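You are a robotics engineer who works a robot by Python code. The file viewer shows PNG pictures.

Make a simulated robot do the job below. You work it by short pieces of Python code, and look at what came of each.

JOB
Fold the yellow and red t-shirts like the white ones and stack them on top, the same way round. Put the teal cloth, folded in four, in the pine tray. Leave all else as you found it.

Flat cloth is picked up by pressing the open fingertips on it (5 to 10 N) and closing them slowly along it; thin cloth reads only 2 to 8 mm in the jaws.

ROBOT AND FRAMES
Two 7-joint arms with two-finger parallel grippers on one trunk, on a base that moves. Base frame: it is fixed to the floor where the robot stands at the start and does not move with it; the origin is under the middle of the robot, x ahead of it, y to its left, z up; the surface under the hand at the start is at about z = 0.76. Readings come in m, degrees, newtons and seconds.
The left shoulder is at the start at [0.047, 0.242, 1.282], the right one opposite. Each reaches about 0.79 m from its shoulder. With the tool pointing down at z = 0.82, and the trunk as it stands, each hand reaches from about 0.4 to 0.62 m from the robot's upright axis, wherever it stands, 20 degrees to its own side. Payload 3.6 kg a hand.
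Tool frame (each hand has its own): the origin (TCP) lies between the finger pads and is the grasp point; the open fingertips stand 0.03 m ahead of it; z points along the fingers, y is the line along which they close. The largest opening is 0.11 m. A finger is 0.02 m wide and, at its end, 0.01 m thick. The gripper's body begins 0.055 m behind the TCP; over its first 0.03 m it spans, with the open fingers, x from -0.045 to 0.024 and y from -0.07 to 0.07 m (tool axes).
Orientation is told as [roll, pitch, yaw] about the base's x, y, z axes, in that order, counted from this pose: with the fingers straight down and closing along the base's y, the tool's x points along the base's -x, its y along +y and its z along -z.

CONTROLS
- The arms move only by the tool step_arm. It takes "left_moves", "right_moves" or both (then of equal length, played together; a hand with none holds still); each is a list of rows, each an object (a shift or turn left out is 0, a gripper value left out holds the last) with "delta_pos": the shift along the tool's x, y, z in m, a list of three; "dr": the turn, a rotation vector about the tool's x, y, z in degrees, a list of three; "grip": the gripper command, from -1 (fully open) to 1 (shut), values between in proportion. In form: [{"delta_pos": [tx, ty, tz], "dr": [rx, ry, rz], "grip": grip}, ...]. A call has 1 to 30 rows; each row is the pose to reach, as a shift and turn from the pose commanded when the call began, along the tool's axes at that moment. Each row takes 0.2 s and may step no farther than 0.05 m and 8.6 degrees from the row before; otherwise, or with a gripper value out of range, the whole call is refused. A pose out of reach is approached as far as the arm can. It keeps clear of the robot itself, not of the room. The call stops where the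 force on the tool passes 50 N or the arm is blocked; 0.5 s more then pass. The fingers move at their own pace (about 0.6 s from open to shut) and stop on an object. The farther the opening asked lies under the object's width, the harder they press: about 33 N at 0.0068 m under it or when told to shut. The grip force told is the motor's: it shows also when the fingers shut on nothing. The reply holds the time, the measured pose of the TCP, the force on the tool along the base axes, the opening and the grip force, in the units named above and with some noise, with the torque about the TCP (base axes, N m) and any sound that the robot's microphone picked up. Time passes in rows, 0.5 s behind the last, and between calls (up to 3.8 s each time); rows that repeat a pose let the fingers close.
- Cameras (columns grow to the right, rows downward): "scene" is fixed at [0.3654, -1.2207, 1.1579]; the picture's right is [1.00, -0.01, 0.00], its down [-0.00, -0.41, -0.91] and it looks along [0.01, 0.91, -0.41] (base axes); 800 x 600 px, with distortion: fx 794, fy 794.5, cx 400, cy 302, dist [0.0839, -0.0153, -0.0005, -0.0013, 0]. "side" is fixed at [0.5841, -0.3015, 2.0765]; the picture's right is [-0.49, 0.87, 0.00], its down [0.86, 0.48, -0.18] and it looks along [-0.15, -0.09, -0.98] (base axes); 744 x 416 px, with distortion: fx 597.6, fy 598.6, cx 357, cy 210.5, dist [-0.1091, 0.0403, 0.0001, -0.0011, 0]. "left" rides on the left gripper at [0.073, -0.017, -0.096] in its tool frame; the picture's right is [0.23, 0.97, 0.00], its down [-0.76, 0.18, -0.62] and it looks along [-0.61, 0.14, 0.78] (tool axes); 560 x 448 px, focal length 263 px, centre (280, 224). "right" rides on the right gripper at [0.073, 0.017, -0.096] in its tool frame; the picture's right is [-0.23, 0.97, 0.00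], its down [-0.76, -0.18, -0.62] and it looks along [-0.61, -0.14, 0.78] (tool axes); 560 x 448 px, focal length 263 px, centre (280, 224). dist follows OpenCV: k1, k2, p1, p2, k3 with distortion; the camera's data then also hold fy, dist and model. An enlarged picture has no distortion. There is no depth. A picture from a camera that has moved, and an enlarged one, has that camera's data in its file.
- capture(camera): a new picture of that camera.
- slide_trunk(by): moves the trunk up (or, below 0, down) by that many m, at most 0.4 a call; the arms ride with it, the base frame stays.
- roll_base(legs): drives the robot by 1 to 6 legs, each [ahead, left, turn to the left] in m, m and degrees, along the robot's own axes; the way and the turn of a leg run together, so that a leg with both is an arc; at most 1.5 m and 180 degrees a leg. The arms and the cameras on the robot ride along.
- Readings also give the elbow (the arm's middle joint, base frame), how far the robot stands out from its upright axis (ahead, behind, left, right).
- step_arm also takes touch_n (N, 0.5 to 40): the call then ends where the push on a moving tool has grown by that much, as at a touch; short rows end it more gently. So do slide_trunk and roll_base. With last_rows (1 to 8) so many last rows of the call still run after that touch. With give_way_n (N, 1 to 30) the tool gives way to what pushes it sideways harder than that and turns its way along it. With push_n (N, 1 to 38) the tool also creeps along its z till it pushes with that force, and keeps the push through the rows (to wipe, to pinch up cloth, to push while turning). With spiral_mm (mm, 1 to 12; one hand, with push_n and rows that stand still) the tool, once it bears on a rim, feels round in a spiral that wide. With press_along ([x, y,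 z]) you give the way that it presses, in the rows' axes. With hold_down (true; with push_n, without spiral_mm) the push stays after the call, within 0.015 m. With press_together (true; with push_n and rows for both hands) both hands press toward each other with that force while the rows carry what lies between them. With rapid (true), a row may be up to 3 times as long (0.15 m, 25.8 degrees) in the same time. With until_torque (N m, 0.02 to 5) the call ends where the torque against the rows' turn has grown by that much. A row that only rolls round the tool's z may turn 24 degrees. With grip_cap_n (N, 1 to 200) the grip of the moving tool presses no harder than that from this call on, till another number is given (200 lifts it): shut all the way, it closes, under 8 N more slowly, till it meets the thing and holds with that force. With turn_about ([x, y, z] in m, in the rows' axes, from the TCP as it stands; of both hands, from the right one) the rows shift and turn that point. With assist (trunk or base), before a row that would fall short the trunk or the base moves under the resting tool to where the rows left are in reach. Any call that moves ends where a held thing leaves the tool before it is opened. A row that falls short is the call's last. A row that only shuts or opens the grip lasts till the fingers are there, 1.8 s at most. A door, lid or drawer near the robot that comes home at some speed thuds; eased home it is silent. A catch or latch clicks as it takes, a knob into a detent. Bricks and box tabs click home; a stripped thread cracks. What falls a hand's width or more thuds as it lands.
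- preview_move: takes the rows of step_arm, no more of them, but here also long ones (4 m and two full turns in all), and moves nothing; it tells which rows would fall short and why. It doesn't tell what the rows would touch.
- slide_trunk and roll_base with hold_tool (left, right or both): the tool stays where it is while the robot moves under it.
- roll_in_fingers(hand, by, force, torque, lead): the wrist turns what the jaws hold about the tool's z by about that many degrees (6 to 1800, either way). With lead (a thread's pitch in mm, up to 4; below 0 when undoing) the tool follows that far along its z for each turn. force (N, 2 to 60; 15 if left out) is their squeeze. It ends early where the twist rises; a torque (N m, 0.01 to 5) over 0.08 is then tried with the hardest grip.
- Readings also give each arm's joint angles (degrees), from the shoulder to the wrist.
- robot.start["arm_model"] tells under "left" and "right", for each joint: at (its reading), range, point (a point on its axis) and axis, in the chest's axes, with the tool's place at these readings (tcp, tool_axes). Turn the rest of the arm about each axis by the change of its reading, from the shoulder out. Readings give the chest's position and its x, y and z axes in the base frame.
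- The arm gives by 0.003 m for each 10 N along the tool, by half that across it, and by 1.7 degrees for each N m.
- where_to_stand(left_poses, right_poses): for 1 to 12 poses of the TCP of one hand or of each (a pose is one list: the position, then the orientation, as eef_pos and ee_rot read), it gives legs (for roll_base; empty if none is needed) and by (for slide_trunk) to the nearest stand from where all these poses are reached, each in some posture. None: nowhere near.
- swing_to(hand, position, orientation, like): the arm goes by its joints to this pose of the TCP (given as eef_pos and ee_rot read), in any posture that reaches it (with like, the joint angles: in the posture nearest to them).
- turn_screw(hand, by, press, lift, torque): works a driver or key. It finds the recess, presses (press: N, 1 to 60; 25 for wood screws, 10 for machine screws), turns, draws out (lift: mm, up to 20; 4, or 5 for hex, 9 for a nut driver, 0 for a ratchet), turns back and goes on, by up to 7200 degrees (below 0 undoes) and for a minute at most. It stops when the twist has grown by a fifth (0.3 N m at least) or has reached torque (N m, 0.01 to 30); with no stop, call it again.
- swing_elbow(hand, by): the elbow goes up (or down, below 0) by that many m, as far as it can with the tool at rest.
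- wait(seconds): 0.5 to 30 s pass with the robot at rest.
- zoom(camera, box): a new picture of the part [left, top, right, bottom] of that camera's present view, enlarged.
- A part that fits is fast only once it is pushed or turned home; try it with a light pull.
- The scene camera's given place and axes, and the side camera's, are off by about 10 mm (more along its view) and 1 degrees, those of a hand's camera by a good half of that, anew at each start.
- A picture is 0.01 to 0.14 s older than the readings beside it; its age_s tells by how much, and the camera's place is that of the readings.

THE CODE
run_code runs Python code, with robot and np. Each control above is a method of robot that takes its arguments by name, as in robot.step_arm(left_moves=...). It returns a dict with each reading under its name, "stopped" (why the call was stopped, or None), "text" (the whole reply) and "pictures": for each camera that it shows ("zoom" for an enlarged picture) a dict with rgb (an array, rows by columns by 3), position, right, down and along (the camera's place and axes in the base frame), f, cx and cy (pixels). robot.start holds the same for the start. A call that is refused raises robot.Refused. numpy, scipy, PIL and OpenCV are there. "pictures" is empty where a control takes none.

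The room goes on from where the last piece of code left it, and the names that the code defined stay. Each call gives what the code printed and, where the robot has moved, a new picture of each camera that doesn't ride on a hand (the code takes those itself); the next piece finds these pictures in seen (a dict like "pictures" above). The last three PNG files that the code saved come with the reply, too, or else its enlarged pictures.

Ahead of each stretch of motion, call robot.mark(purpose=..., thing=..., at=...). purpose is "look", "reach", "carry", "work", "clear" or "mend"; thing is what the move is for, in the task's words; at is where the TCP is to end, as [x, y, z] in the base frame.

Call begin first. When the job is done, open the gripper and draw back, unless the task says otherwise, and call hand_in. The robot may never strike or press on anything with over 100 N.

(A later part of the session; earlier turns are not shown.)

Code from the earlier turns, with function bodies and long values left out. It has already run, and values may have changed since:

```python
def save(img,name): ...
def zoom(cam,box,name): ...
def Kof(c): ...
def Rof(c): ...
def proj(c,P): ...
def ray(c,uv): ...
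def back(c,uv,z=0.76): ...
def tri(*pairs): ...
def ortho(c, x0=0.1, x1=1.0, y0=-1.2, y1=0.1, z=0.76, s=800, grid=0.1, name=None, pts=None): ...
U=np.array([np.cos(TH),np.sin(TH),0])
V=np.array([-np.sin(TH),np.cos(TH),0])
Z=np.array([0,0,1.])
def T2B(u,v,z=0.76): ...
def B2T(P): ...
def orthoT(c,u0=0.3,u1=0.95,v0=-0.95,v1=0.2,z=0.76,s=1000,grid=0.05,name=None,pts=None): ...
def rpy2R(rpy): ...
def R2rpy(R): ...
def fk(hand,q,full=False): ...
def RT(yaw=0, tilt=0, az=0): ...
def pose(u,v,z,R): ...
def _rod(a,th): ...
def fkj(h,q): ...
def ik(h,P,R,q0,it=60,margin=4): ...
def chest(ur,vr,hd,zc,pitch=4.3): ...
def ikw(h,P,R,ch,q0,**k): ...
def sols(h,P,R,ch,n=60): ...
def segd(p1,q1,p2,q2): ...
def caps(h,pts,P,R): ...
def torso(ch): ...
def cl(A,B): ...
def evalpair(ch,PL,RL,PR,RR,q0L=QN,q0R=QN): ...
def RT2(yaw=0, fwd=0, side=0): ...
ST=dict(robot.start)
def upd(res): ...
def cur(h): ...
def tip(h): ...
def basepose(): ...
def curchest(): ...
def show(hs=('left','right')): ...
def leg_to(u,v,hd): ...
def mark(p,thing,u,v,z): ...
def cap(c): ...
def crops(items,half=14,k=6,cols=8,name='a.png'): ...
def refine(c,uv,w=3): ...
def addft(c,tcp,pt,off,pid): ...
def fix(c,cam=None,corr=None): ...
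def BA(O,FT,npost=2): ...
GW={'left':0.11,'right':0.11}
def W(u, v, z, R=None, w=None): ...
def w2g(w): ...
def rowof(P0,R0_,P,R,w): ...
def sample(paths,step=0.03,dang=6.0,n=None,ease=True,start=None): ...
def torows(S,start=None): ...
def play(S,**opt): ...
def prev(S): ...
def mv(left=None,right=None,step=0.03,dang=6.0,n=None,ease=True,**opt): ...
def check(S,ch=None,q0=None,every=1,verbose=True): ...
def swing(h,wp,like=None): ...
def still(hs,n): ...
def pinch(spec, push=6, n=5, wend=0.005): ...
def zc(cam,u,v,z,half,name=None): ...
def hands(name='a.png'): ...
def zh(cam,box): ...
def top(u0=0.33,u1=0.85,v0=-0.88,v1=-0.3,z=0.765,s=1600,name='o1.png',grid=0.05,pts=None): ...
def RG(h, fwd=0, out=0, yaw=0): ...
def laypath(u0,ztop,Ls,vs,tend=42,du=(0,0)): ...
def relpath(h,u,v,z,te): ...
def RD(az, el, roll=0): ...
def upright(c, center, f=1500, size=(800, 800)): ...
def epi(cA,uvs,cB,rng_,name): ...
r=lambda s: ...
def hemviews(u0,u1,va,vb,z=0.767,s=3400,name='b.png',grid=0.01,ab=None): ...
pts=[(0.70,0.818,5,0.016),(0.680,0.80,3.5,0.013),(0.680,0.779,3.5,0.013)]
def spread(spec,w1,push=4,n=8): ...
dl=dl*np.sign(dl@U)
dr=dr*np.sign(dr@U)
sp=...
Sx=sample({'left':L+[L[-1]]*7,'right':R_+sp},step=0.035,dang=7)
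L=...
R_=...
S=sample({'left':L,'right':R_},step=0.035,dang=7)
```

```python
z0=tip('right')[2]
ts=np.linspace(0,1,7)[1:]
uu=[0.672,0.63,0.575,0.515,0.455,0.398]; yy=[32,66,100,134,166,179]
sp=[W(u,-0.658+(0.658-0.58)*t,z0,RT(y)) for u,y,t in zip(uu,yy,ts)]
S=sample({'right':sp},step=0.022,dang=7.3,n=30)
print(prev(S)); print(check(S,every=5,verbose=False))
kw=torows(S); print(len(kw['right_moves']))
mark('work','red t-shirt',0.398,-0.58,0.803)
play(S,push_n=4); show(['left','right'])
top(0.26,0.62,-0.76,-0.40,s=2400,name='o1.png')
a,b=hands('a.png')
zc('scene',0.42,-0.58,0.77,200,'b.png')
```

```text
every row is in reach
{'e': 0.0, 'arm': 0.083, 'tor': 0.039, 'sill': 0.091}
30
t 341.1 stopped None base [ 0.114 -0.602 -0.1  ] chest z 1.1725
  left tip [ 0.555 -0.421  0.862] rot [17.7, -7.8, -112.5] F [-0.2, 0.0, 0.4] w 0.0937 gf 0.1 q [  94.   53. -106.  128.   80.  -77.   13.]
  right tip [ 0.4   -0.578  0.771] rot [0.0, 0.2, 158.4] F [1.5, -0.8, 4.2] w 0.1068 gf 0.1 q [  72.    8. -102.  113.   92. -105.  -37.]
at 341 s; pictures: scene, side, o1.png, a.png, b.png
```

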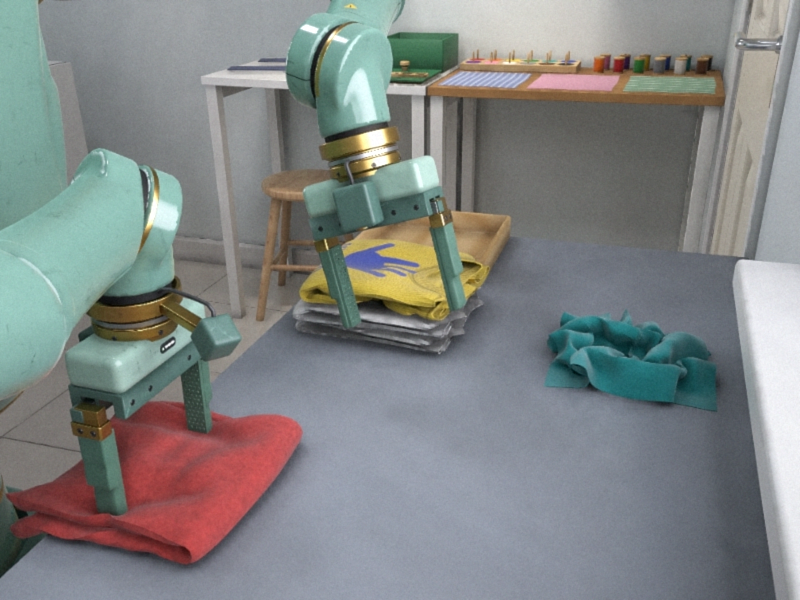

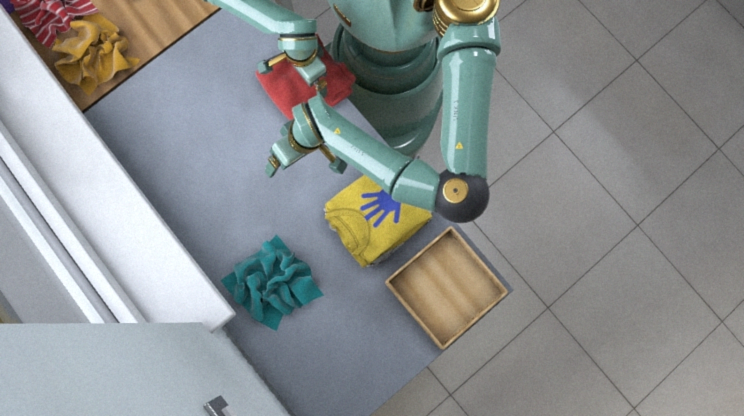

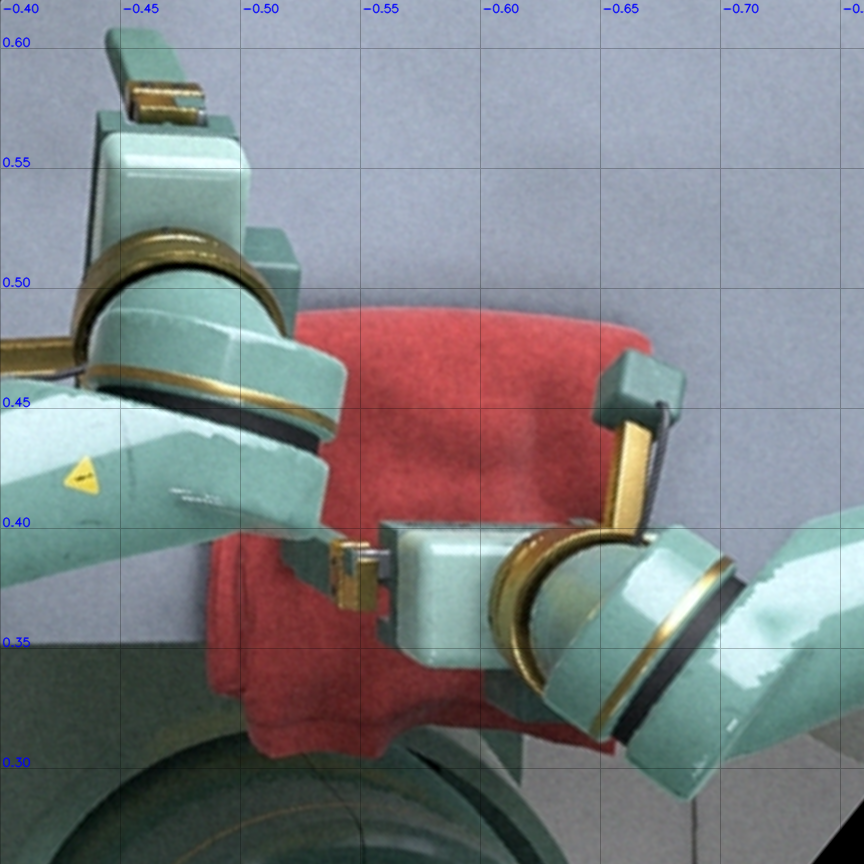

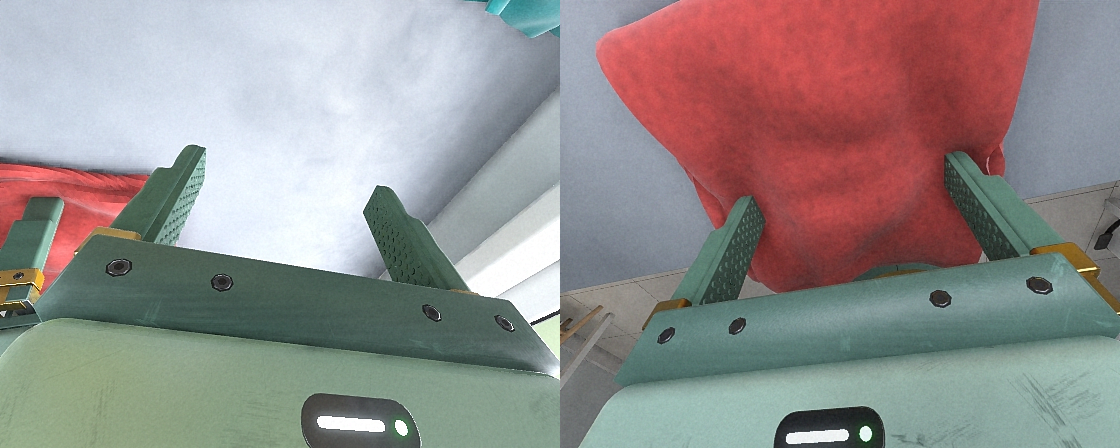

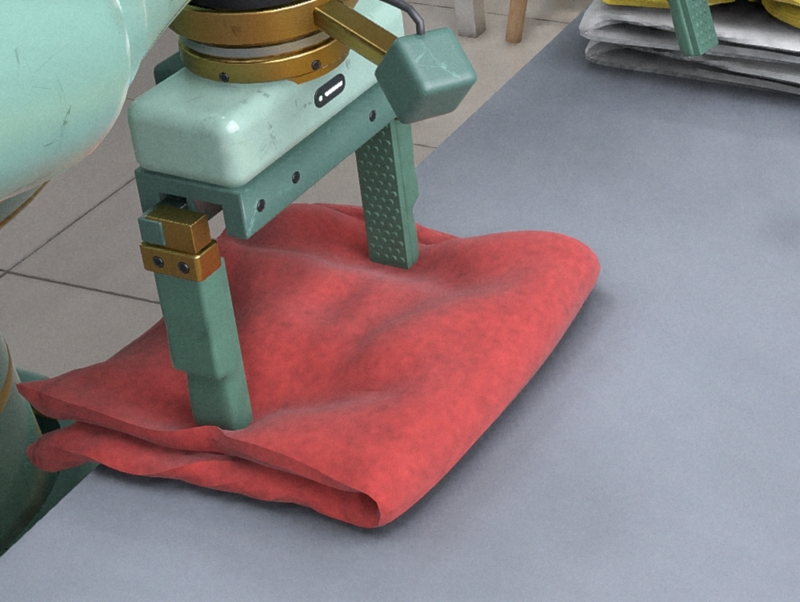

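```python
R_=[W(0.401,-0.58,0.805,RT(177)),W(0.43,-0.625,0.85,RT2(140,8,4),0.094)]
L=[W(0.552,-0.42,0.862,RG('left',19,8)),W(0.56,-0.44,0.862,RG('left',25,8))]
S=sample({'right':R_},step=0.03,dang=7.5)
print(len(S['right']),check(S,every=2,verbose=False))
mark('clear','red t-shirt',0.426,-0.627,0.88)
play(S)
mark('reach','red t-shirt',0.17,-0.60,0.88)
upd(robot.roll_base(legs=[leg_to(-0.145,-0.578,0)])); show(['left','right'])
top(0.26,0.62,-0.76,-0.08,s=1700,name='o1.png')
a,b=hands('a.png')
zc('scene',0.38,-0.58,0.77,200,'b.png')
```

```text
9 {'e': 0.0, 'arm': 0.08, 'tor': 0.028, 'sill': 0.257}
t 346.1 stopped None base [-0.152 -0.572 -0.2  ] chest z 1.1734
  left tip [ 0.292 -0.397  0.862] rot [17.6, -7.8, -112.7] F [-0.1, -0.4, 0.0] w 0.0937 gf 0.1 q [  94.   54. -106.  128.   80.  -77.   13.]
  right tip [ 0.166 -0.601  0.849] rot [-8.1, 3.4, 119.1] F [-0.2, 0.1, 0.2] w 0.0948 gf 0.2 q [  84.   19. -100.  130.   94. -106.    6.]
at 346 s; pictures: scene, side, o1.png, a.png, b.png
```

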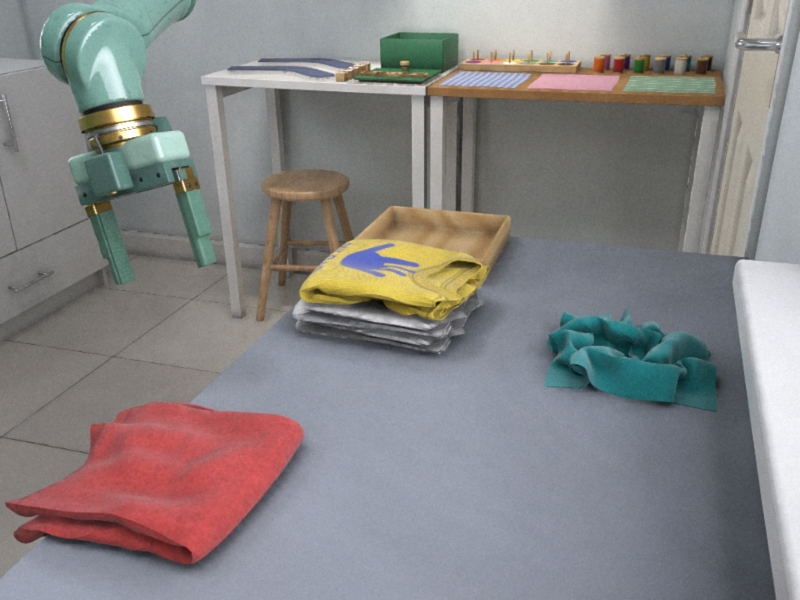

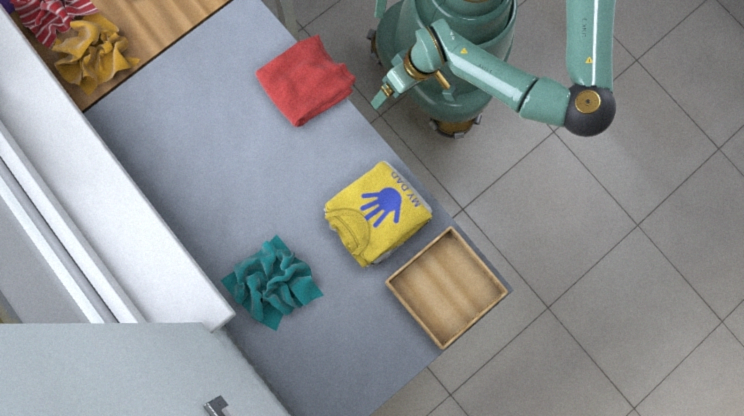

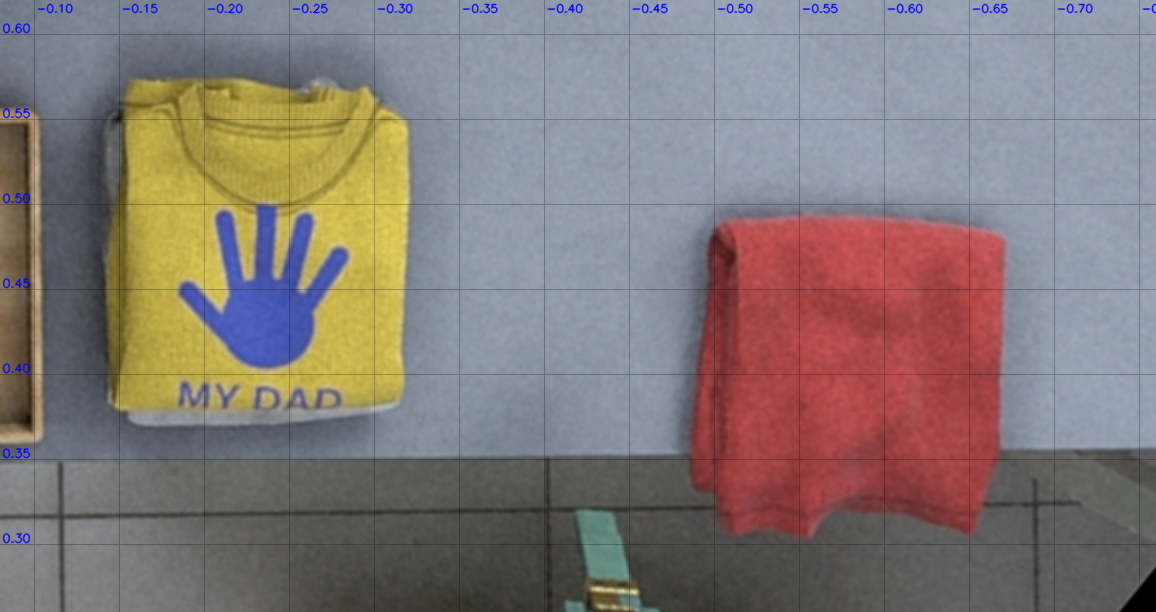

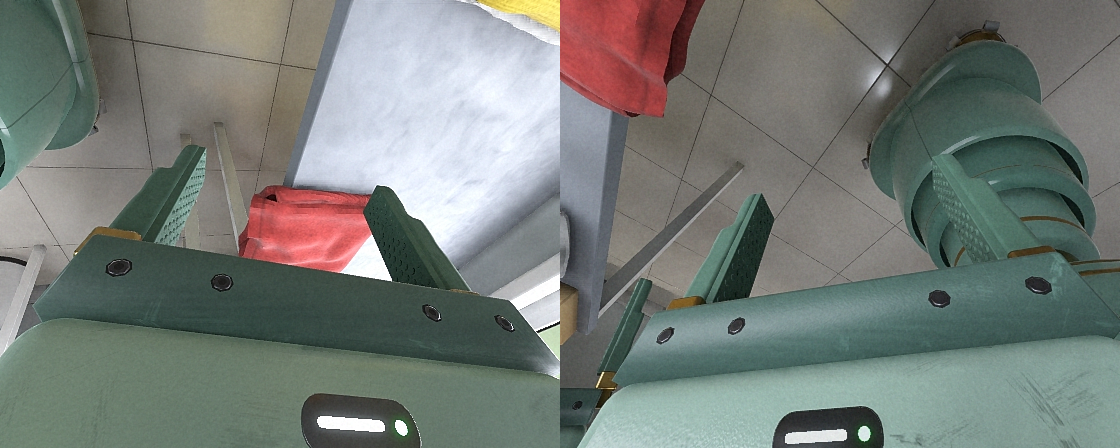

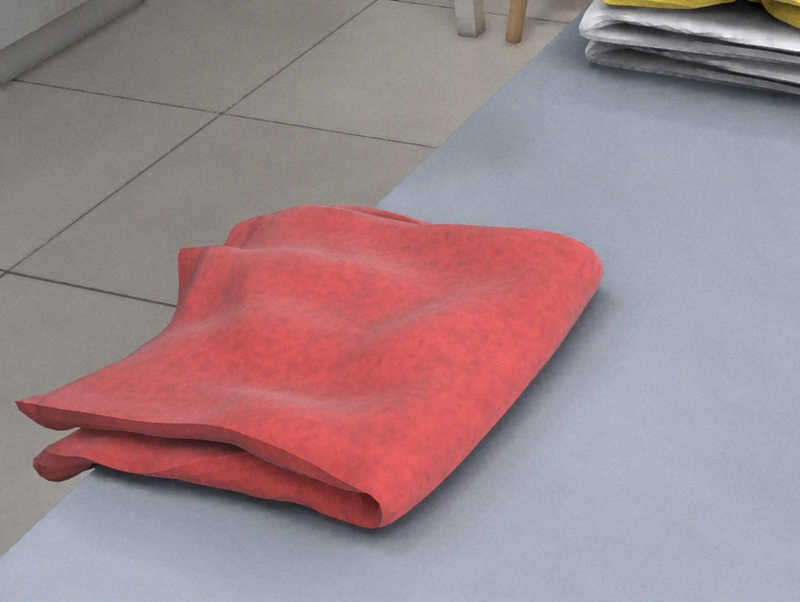

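```python
L=[W(0.262,-0.45,0.815,RG('left',48,8)),W(0.268,-0.513,0.762,RG('left',80,8),0.094)]
R_=[W(0.215,-0.635,0.81,RG('right',42,7,22)),W(0.268,-0.647,0.762,RG('right',80,8),0.094)]
S=sample({'left':L,'right':R_},step=0.03,dang=7.5)
print(len(S['left']),prev(S)); print(check(S,every=2))
```

```text
15 every row is in reach
0 eL 0.000 eR 0.000 arm 0.114 tor 0.033 sill 0.513 [  94.   53. -106.  128.   79.  -77.   14.] [  84.   20. -100.  130.   93. -105.    6.]
2 eL 0.000 eR 0.000 arm 0.122 tor 0.031 sill 0.535 [  89.   52. -107.  134.   64.  -80.   24.] [  79.   26. -100.  134.   79. -103.    9.]
4 eL 0.000 eR 0.000 arm 0.131 tor 0.034 sill 0.558 [  81.   49. -110.  137.   45.  -89.   38.] [  71.   34. -101.  138.   57.  -97.   12.]
6 eL 0.000 eR 0.000 arm 0.137 tor 0.038 sill 0.566 [  72.   44. -113.  136.   29.  -99.   47.] [  62.   40. -102.  137.   32.  -89.   16.]
8 eL 0.000 eR 0.000 arm 0.128 tor 0.027 sill 0.569 [  65.   38. -116.  130.   15. -106.   53.] [  53.   40. -103.  132.    9.  -89.   24.]
10 eL 0.000 eR 0.000 arm 0.108 tor 0.021 sill 0.571 [  58.   31. -118.  120.    3. -112.   59.] [  46.   36. -104.  122.  -10.  -93.   34.]
12 eL 0.000 eR 0.000 arm 0.082 tor 0.035 sill 0.571 [  53.   25. -119.  108.   -6. -115.   64.] [  40.   31. -103.  110.  -24.  -97.   45.]
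14 eL 0.000 eR 0.000 arm 0.070 tor 0.042 sill 0.570 [  51.   23. -119.  103.   -9. -116.   66.] [  38.   29. -102.  104.  -28.  -99.   49.]
14 eL 0.000 eR 0.000 arm 0.070 tor 0.042 sill 0.570 [  51.   23. -119.  103.   -9. -116.   66.] [  38.   29. -102.  104.  -28.  -99.   49.]
{'e': 0.0, 'arm': 0.07, 'tor': 0.021, 'sill': 0.513}
at 346 s; pictures: scene, side
```

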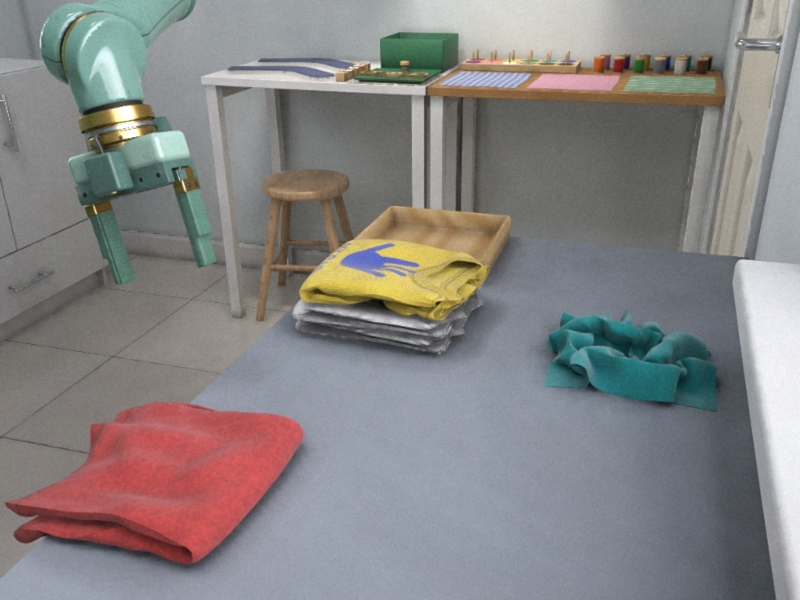

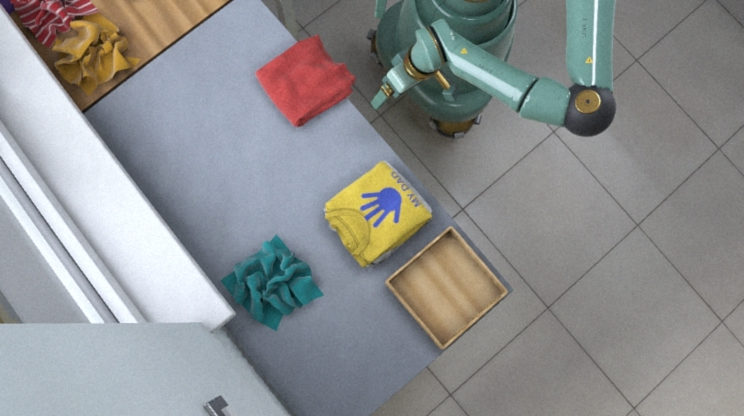

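```python
mark('reach','red t-shirt',0.32,-0.64,0.768)
play(S); show(['left','right'])
a,b=hands('a.png')
zl=zh('left',[130,30,430,270]); zr=zh('right',[130,30,430,270])
save(np.hstack([zl['rgb'],zr['rgb']]),'o1.png')
zs=zc('scene',0.34,-0.58,0.77,160,'b.png')
```

```text
t 349.4 stopped None base [-0.152 -0.572 -0.1  ] chest z 1.1735
  left tip [ 0.268 -0.513  0.762] rot [80.4, -1.3, -118.1] F [-0.1, 0.1, 1.0] w 0.0937 gf 0.1 q [  51.   23. -119.  103.   -9. -116.   66.]
  right tip [ 0.268 -0.647  0.762] rot [-80.1, -1.6, 77.5] F [-0.1, 0.2, 0.2] w 0.0948 gf 0.0 q [  38.   29. -103.  104.  -27. -100.   50.]
at 349 s; pictures: scene, side, a.png, o1.png, b.png
```

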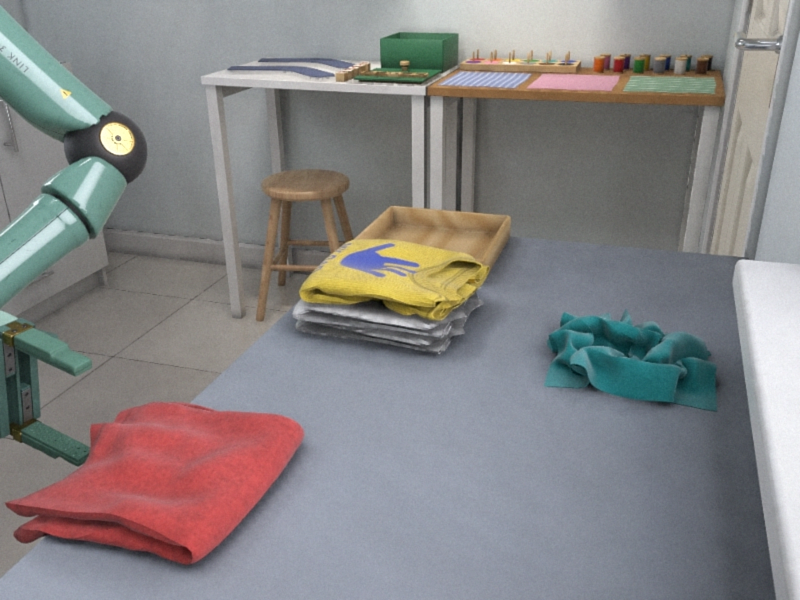

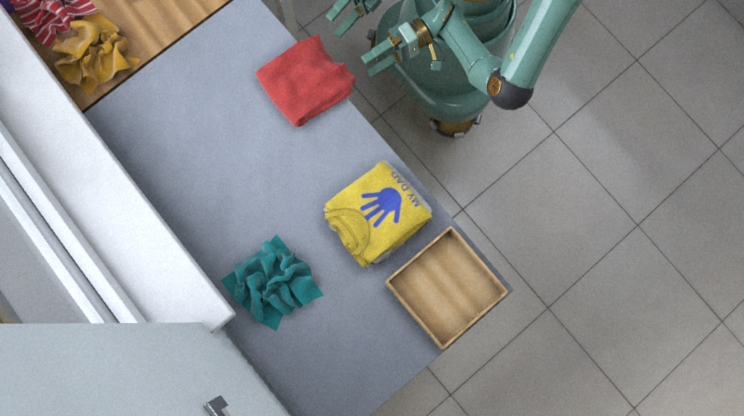

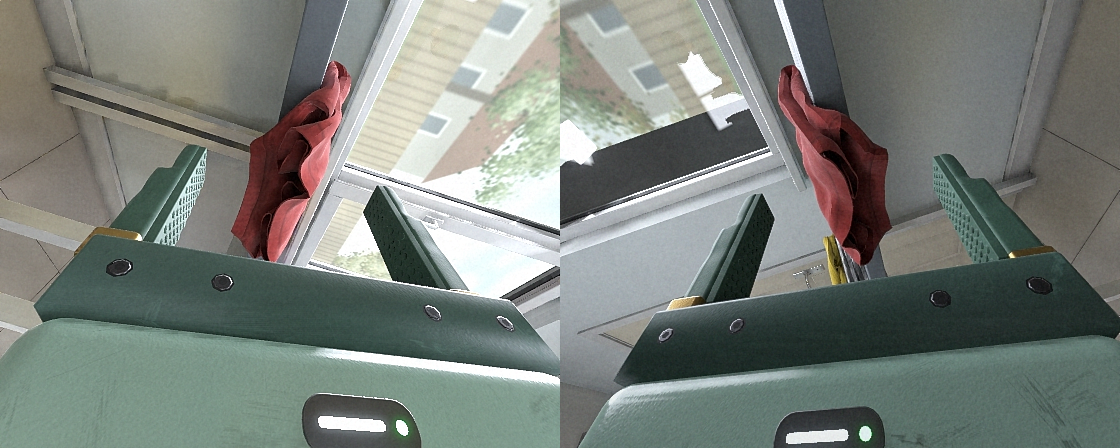

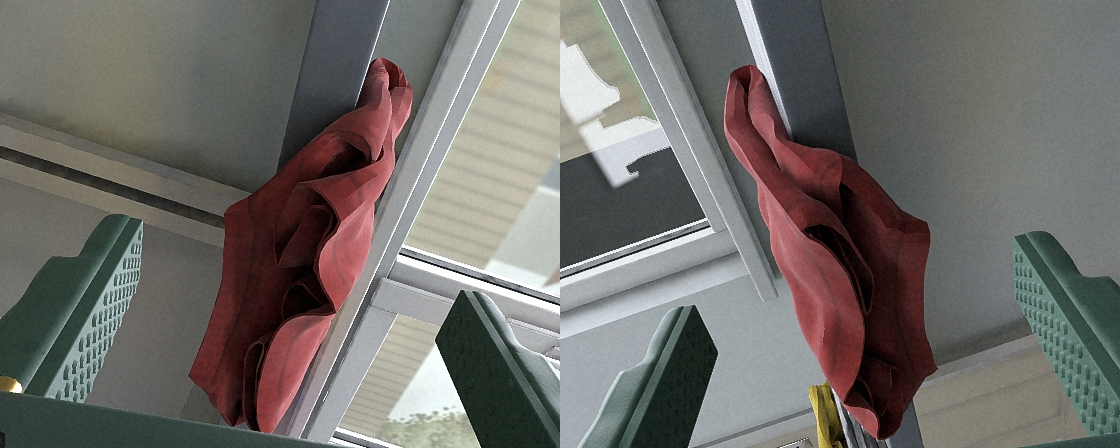

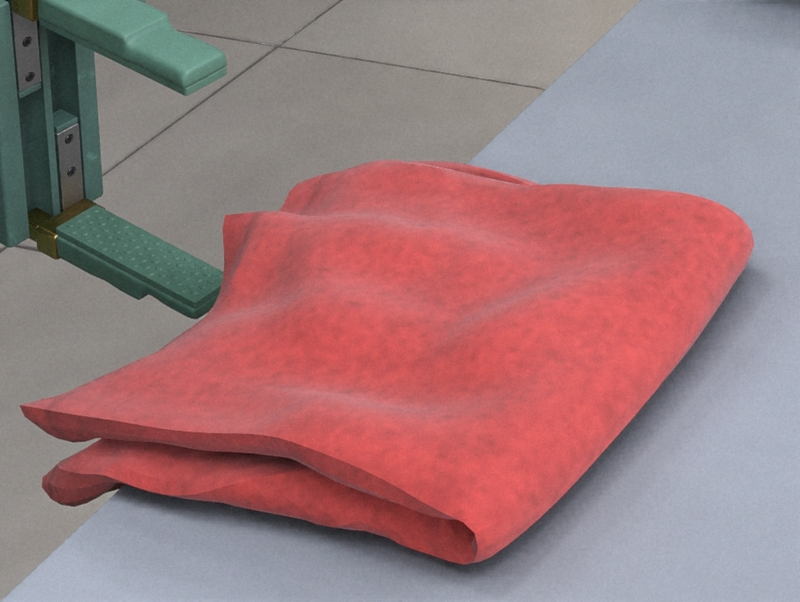

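```python
fl,fr=fix(zl),fix(zr)
for nm,prs in dict(colL=[(fl,(224,212)),(fr,(375,371))],colR=[(fl,(190,376)),(fr,(369,222))]).items():
    P,e=tri(*prs); print(nm,np.round(B2T(P),3),e)
print('cams',np.round(B2T(fl['position']),3),np.round(B2T(fr['position']),3))
def hitu(c,uv,u):
    v=ray(c,uv)[0]; p=np.asarray(c['position']); t=(u-p@U)/(v@U); return np.round(B2T(p+v*t),4)
for u in (0.35,0.355,0.36):
    print(u,'L top',hitu(fl,(386,0),u),hitu(fl,(357,105),u),'bot',hitu(fl,(315,0),u),hitu(fl,(277,172),u))
    print(u,'R top',hitu(fr,(195,10),u),hitu(fr,(231,135),u),'bot',hitu(fr,(262,0),u),hitu(fr,(297,160),u))
print('hemR',hitu(fr,(225,150),0.31),'shR',hitu(fr,(280,158),0.335),'hemL',hitu(fl,(375,160),0.31),'shL',hitu(fl,(340,127),0.335))
```

```text
colL [ 0.328 -0.533  0.724] [array([-1.2, -0.2]), array([-0.9,  0.2])]
colR [ 0.321 -0.631  0.721] [array([-2.4, -0.2]), array([-3.3,  0.7])]
cams [ 0.148 -0.426  0.761] [ 0.15  -0.742  0.768]
0.35 L top [ 0.35  -0.453  0.762] [ 0.35  -0.485  0.763] bot [ 0.35  -0.459  0.739] [ 0.35 -0.52  0.74]
0.35 R top [ 0.35  -0.711  0.762] [ 0.35  -0.67   0.762] bot [ 0.35  -0.708  0.739] [ 0.35  -0.652  0.739]
0.355 L top [ 0.355 -0.453  0.762] [ 0.355 -0.487  0.763] bot [ 0.355 -0.46   0.738] [ 0.355 -0.522  0.739]
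0.355 R top [ 0.355 -0.71   0.762] [ 0.355 -0.668  0.762] bot [ 0.355 -0.707  0.739] [ 0.355 -0.649  0.738]
0.36 L top [ 0.36  -0.454  0.762] [ 0.36  -0.488  0.763] bot [ 0.36  -0.46   0.738] [ 0.36  -0.524  0.739]
0.36 R top [ 0.36  -0.71   0.761] [ 0.36  -0.666  0.762] bot [ 0.36  -0.706  0.738] [ 0.36  -0.647  0.737]
hemR [ 0.31  -0.68   0.766] shR [ 0.335 -0.661  0.747] hemL [ 0.31  -0.487  0.774] shL [ 0.335 -0.49   0.76 ]
at 349 s; pictures: none, as the robot has not moved
```

```python
L=[W(0.30,-0.517,0.756,RG('left',80,8)),W(0.346,-0.521,0.755,RG('left',80,8))]
R_=[W(0.30,-0.642,0.756,RG('right',80,8)),W(0.346,-0.637,0.755,RG('right',80,8))]
S=sample({'left':L,'right':R_},step=0.018)
print(check(S,every=2,verbose=False))
play(S,touch_n=8); show(['left','right'])
a,b=hands('a.png')
zs=zc('scene',0.34,-0.58,0.77,160,'b.png')
top(0.26,0.52,-0.72,-0.44,s=3000,name='o1.png',grid=0.02)
```

```text
{'e': 0.0, 'arm': 0.052, 'tor': 0.046, 'sill': 0.495}
t 353.1 stopped None base [-0.152 -0.572 -0.2  ] chest z 1.1735
  left tip [ 0.346 -0.521  0.755] rot [79.9, -1.5, -118.1] F [-0.4, 0.1, 0.3] w 0.0937 gf 0.1 q [  59.   19. -119.   93.   -7. -103.   65.]
  right tip [ 0.347 -0.637  0.755] rot [-80.1, -1.2, 77.5] F [-0.3, 0.4, 0.0] w 0.0948 gf 0.1 q [  46.   24. -101.   93.  -24.  -90.   49.]
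at 353 s; pictures: scene, side, a.png, b.png, o1.png
```

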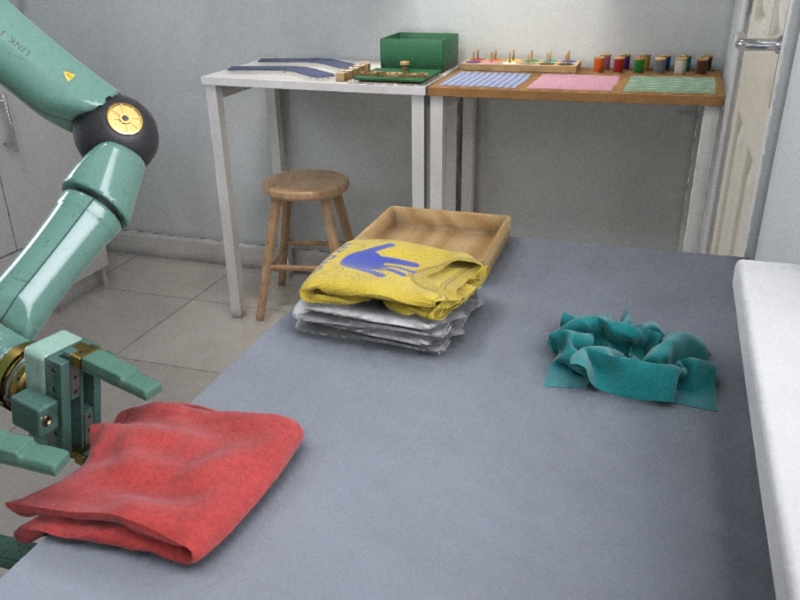

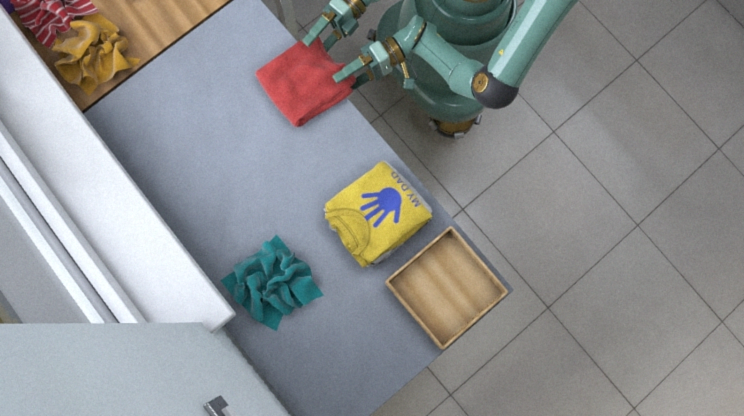

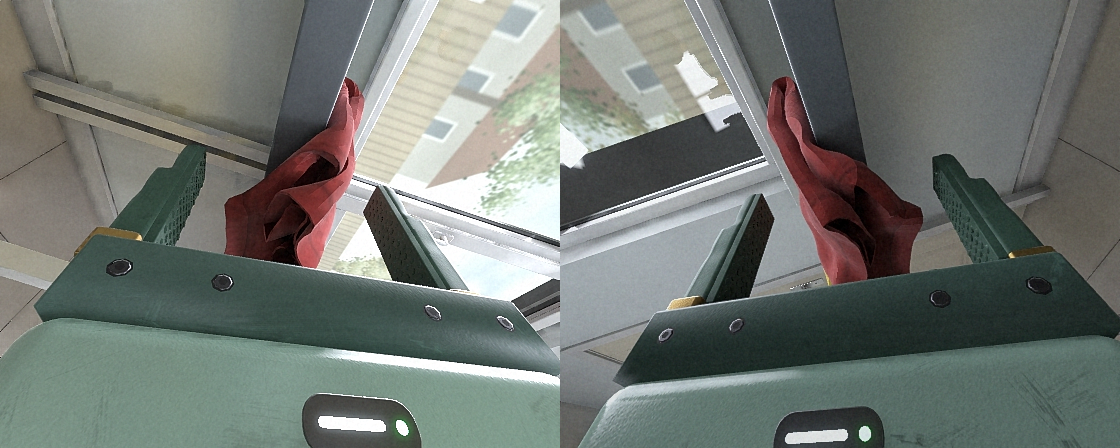

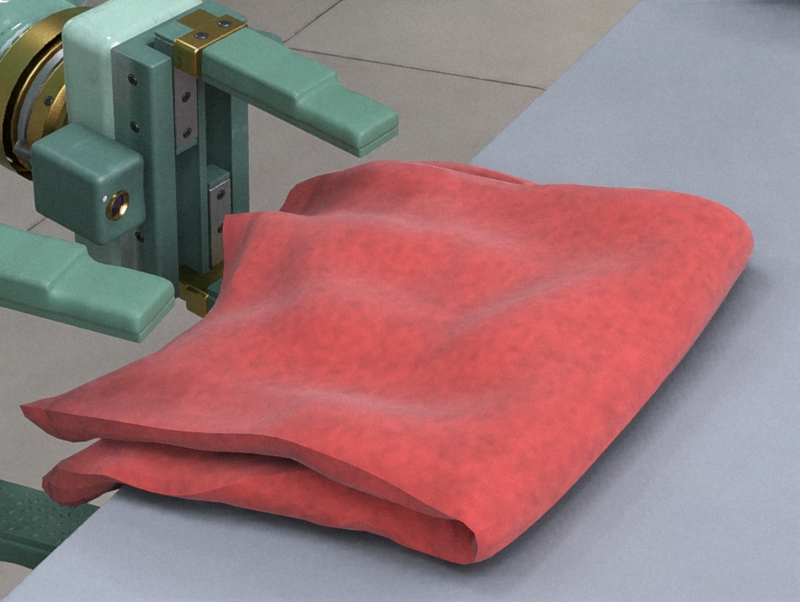

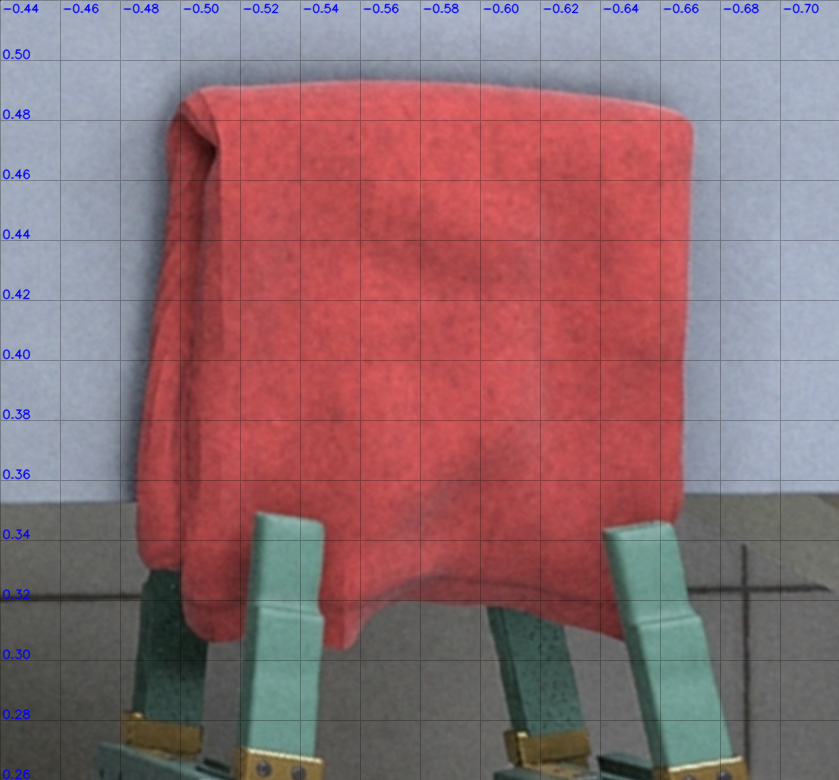

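```python
kw={}
ws=[0.082,0.068,0.054,0.040,0.027,0.016,0.0,0.0,0.0]; zs_=[0.003,0.006,0.009,0.012,0.014,0.015,0.015,0.015,0.015]
for h in ('left','right'):
    P,R=cur(h); kw[h+'_moves']=[{'delta_pos':[float(x) for x in R.T@(Z*dz+U*0.001*dz/0.015)],'grip':w2g(w)} for w,dz in zip(ws,zs_)]; GW[h]=0.0
upd(robot.step_arm(**kw)); show(['left','right'])
a,b=hands('a.png')
zs=zc('scene',0.34,-0.58,0.77,160,'b.png')
top(0.26,0.52,-0.72,-0.44,z=0.772,s=3000,name='o1.png',grid=0.02)
```

```text
t 355.3 stopped None base [-0.152 -0.572 -0.2  ] chest z 1.1733
  left tip [ 0.347 -0.521  0.77 ] rot [80.0, -1.2, -118.1] F [-0.1, -0.2, 0.8] w 0.007 gf 20.8 q [  60.   20. -118.   96.   -6. -104.   63.]
  right tip [ 0.347 -0.636  0.77 ] rot [-80.3, -1.3, 77.5] F [0.0, 0.7, 1.0] w 0.0079 gf 27.4 q [  47.   25. -101.   96.  -22.  -91.   48.]
at 355 s; pictures: scene, side, a.png, b.png, o1.png
```

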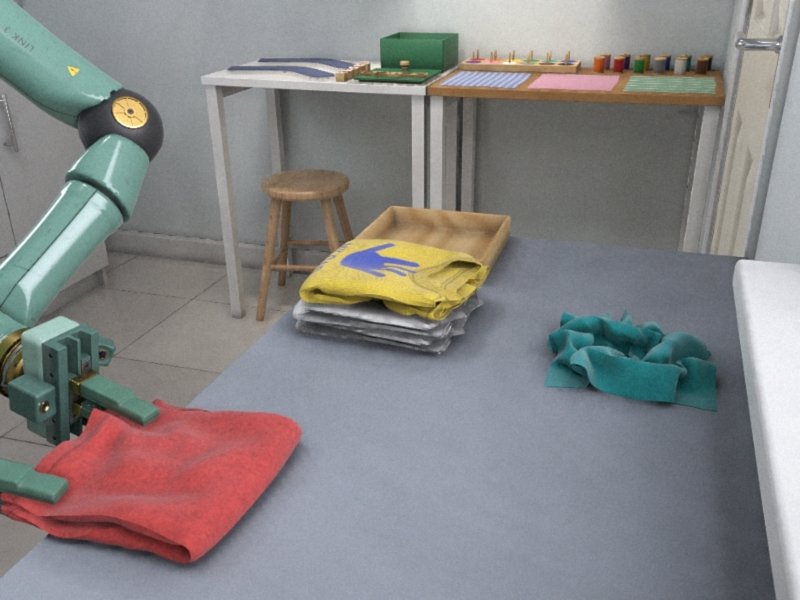

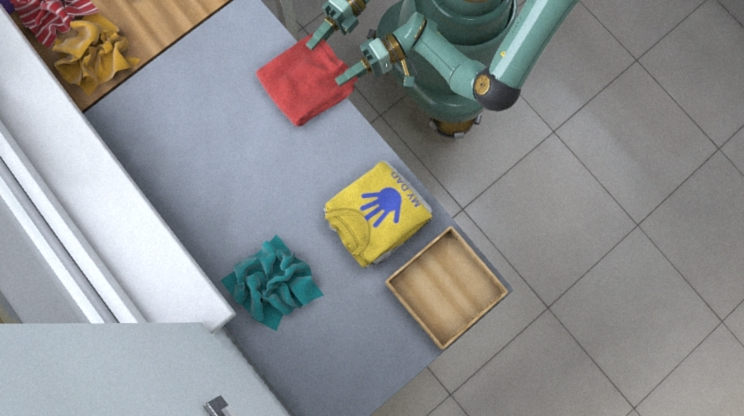

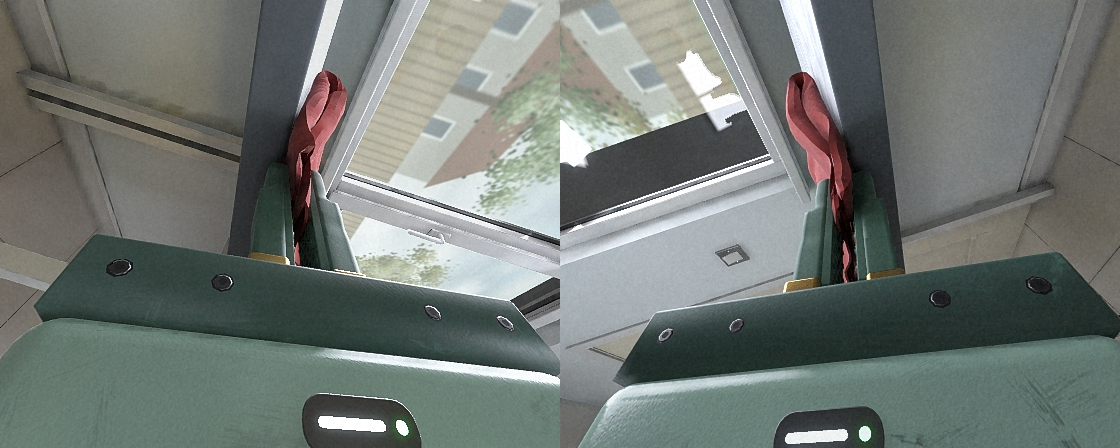

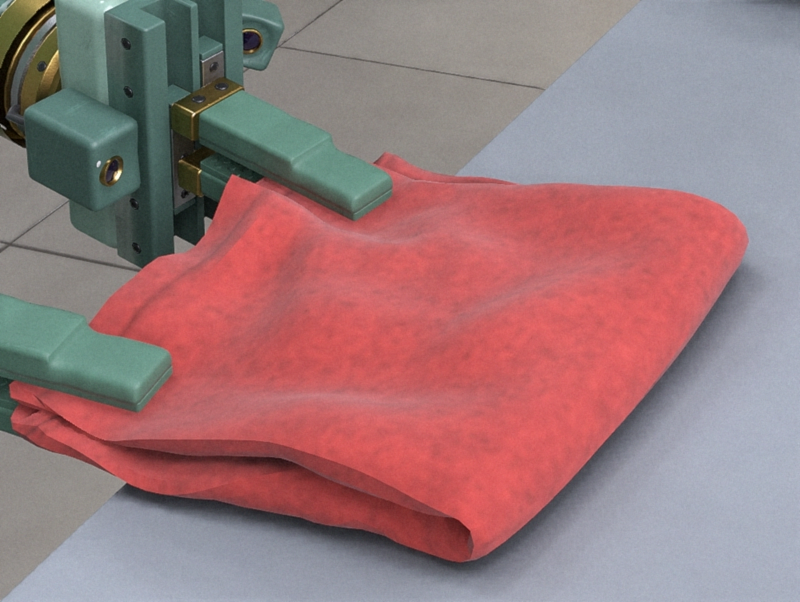

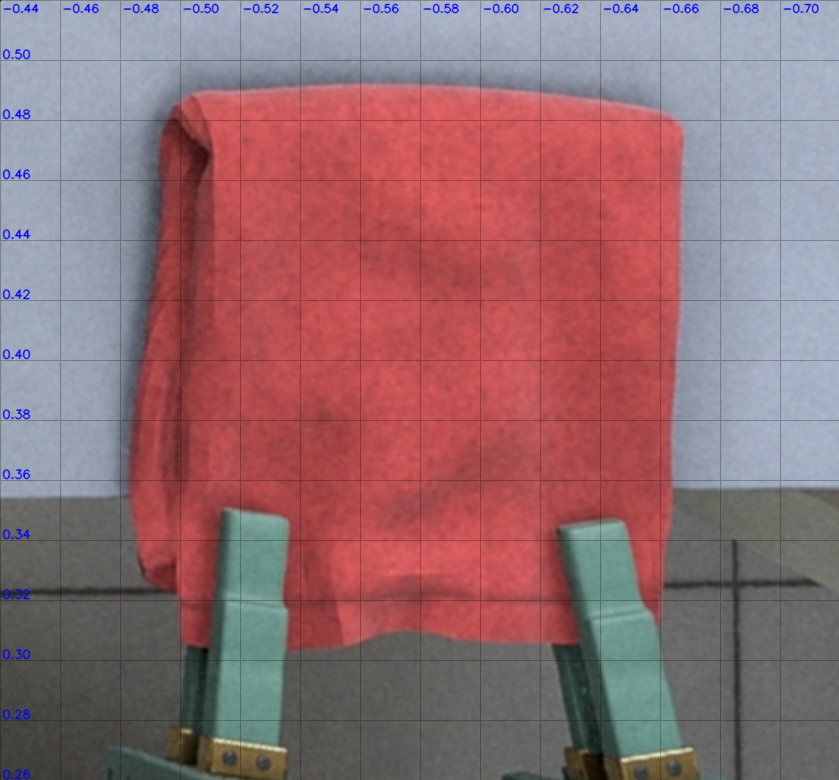

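```python
zA=zc('side',0.48,-0.227,0.82,105,'a.png'); zB=zc('scene',0.48,-0.227,0.81,115,'b.png')
print(zA['rgb'].shape,zB['rgb'].shape)
```

```text
(417, 744, 3) (602, 800, 3)
at 355 s; pictures: a.png, b.png
```

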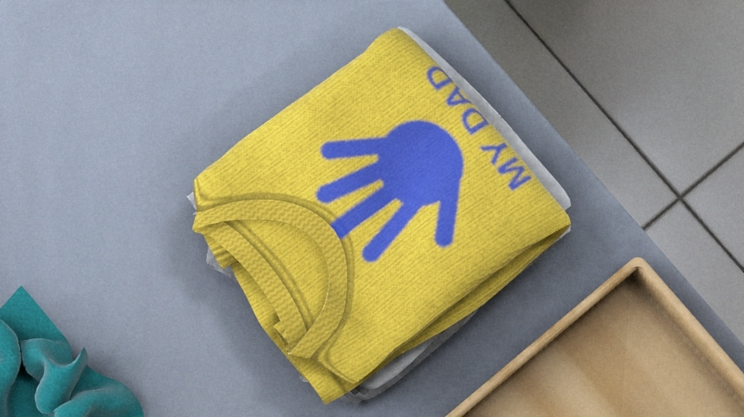

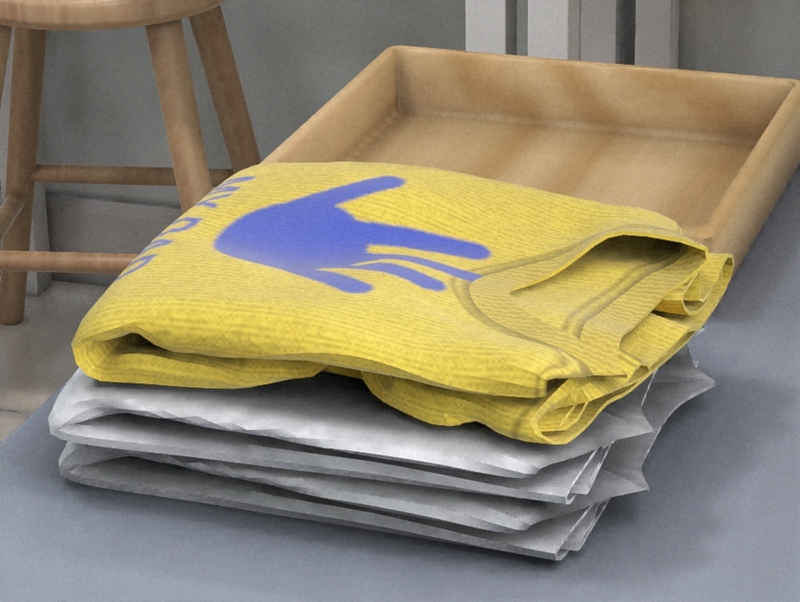

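```python
fA,fB=fix(zA),fix(zB)
for nm,(p,q) in dict(thumb=((444,243),(398,181)),f2=((368,259),(487,253)),f4=((320,196),(441,287)),f5=((325,150),(369,289)),palm=((449,131),(216,245)),shR=((195,182),(545,380)),foldR=((390,30),(74,345)),hemL=((325,402),(732,256)),neckL=((303,357),(650,232))).items():
    P,e=tri((fA,p),(fB,q)); print(nm,np.round(B2T(P),3),e)
orthoT(fA,0.35,0.60,-0.35,-0.11,z=0.818,s=3200,grid=0.02,name='o1.png')
```

```text
thumb [ 0.462 -0.181  0.834] [array([-1.2,  1.5]), array([-3.2, -0.6])]
f2 [ 0.502 -0.204  0.821] [array([-1.1,  1.3]), array([-2.9, -0.5])]
f4 [ 0.501 -0.251  0.827] [array([-1.4,  1.8]), array([-4.1, -0.8])]
f5 [ 0.483 -0.27   0.832] [array([-2.3,  3.1]), array([-7.2, -1.3])]
palm [ 0.415 -0.233  0.825] [array([-1.6,  2.3]), array([-4.9, -1.1])]
shR [ 0.554 -0.306  0.825] [array([-0.5,  0.5]), array([-1.3, -0.3])]
foldR [ 0.399 -0.307  0.816] [array([ 0.1, -0.5]), array([0.9, 0.1])]
hemL [ 0.576 -0.154  0.81 ] [array([-0.7,  0.7]), array([-1.7, -0.3])]
neckL [ 0.562 -0.184  0.827] [array([ 7.7, -9.9]), array([22.3,  2.3])]
at 355 s; pictures: o1.png
```

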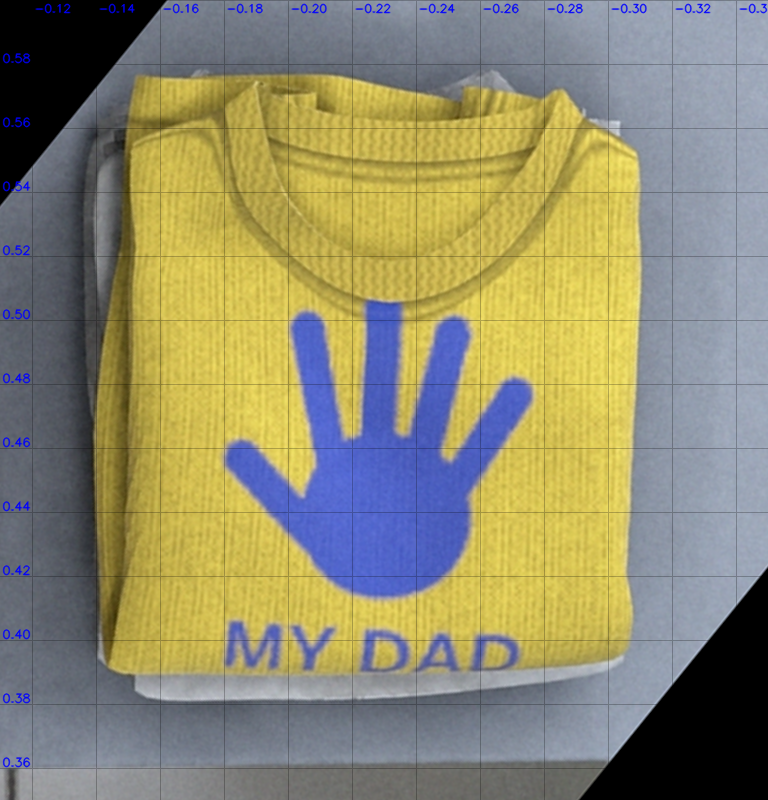

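```python
print(curchest())
```

```text
(array([-0.287, -0.508,  1.173]), array([[ 0.924,  0.351,  0.15 ],
       [-0.346,  0.936, -0.056],
       [-0.16 ,  0.   ,  0.987]]))
at 355 s; pictures: none, as the robot has not moved
```

```python
def chest_at(u,v,dz=0):
    c,C=curchest(); b=basepose(); return (c+(u-b[0])*U+(v-b[1])*V+dz*Z,C)
ztop=0.822; vs=(-0.228+0.0575,-0.228-0.0575)
for tend in (42,50):
    LP=laypath(0.384,ztop,(0.142,0.140),vs,tend)
    full={h:LP[h]+relpath(h,0.524,v,ztop+0.0175,tend)[:4] for h,v in zip(('left','right'),vs)}
    st={h:W(0.42,v,1.0,RG(h,0,8)) for h,v in zip(('left','right'),vs)}
    Sx=sample(full,step=0.02,start=st)
    for bu in (0.05,0.08,0.11):
        for dz in (0,0.06):
            print(tend,bu,dz,check(Sx,ch=chest_at(bu,-0.228,dz),q0={'left':[105,30,-100,120,120,-85,35],'right':[105,30,-100,120,120,-85,35]},every=2,verbose=False))
```

```text
42 0.05 0 {'e': 0.012, 'arm': 0.051, 'tor': 0.048, 'sill': 0.122}
42 0.05 0.06 {'e': 0.028, 'arm': 0.051, 'tor': 0.063, 'sill': 0.122}
42 0.08 0 {'e': 0.0, 'arm': 0.051, 'tor': 0.021, 'sill': 0.122}
42 0.08 0.06 {'e': 0.02, 'arm': 0.051, 'tor': 0.034, 'sill': 0.122}
42 0.11 0 {'e': 0.006, 'arm': 0.051, 'tor': -0.006, 'sill': 0.122}
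42 0.11 0.06 {'e': 0.004, 'arm': 0.051, 'tor': 0.006, 'sill': 0.122}
50 0.05 0 {'e': 0.028, 'arm': 0.051, 'tor': 0.048, 'sill': 0.11}
50 0.05 0.06 {'e': 0.051, 'arm': 0.042, 'tor': 0.063, 'sill': 0.11}
50 0.08 0 {'e': 0.011, 'arm': 0.051, 'tor': 0.021, 'sill': 0.11}
50 0.08 0.06 {'e': 0.02, 'arm': 0.051, 'tor': 0.034, 'sill': 0.11}
50 0.11 0 {'e': 0.006, 'arm': 0.051, 'tor': -0.006, 'sill': 0.11}
50 0.11 0.06 {'e': 0.004, 'arm': 0.051, 'tor': 0.005, 'sill': 0.11}
at 355 s; pictures: none, as the robot has not moved
```

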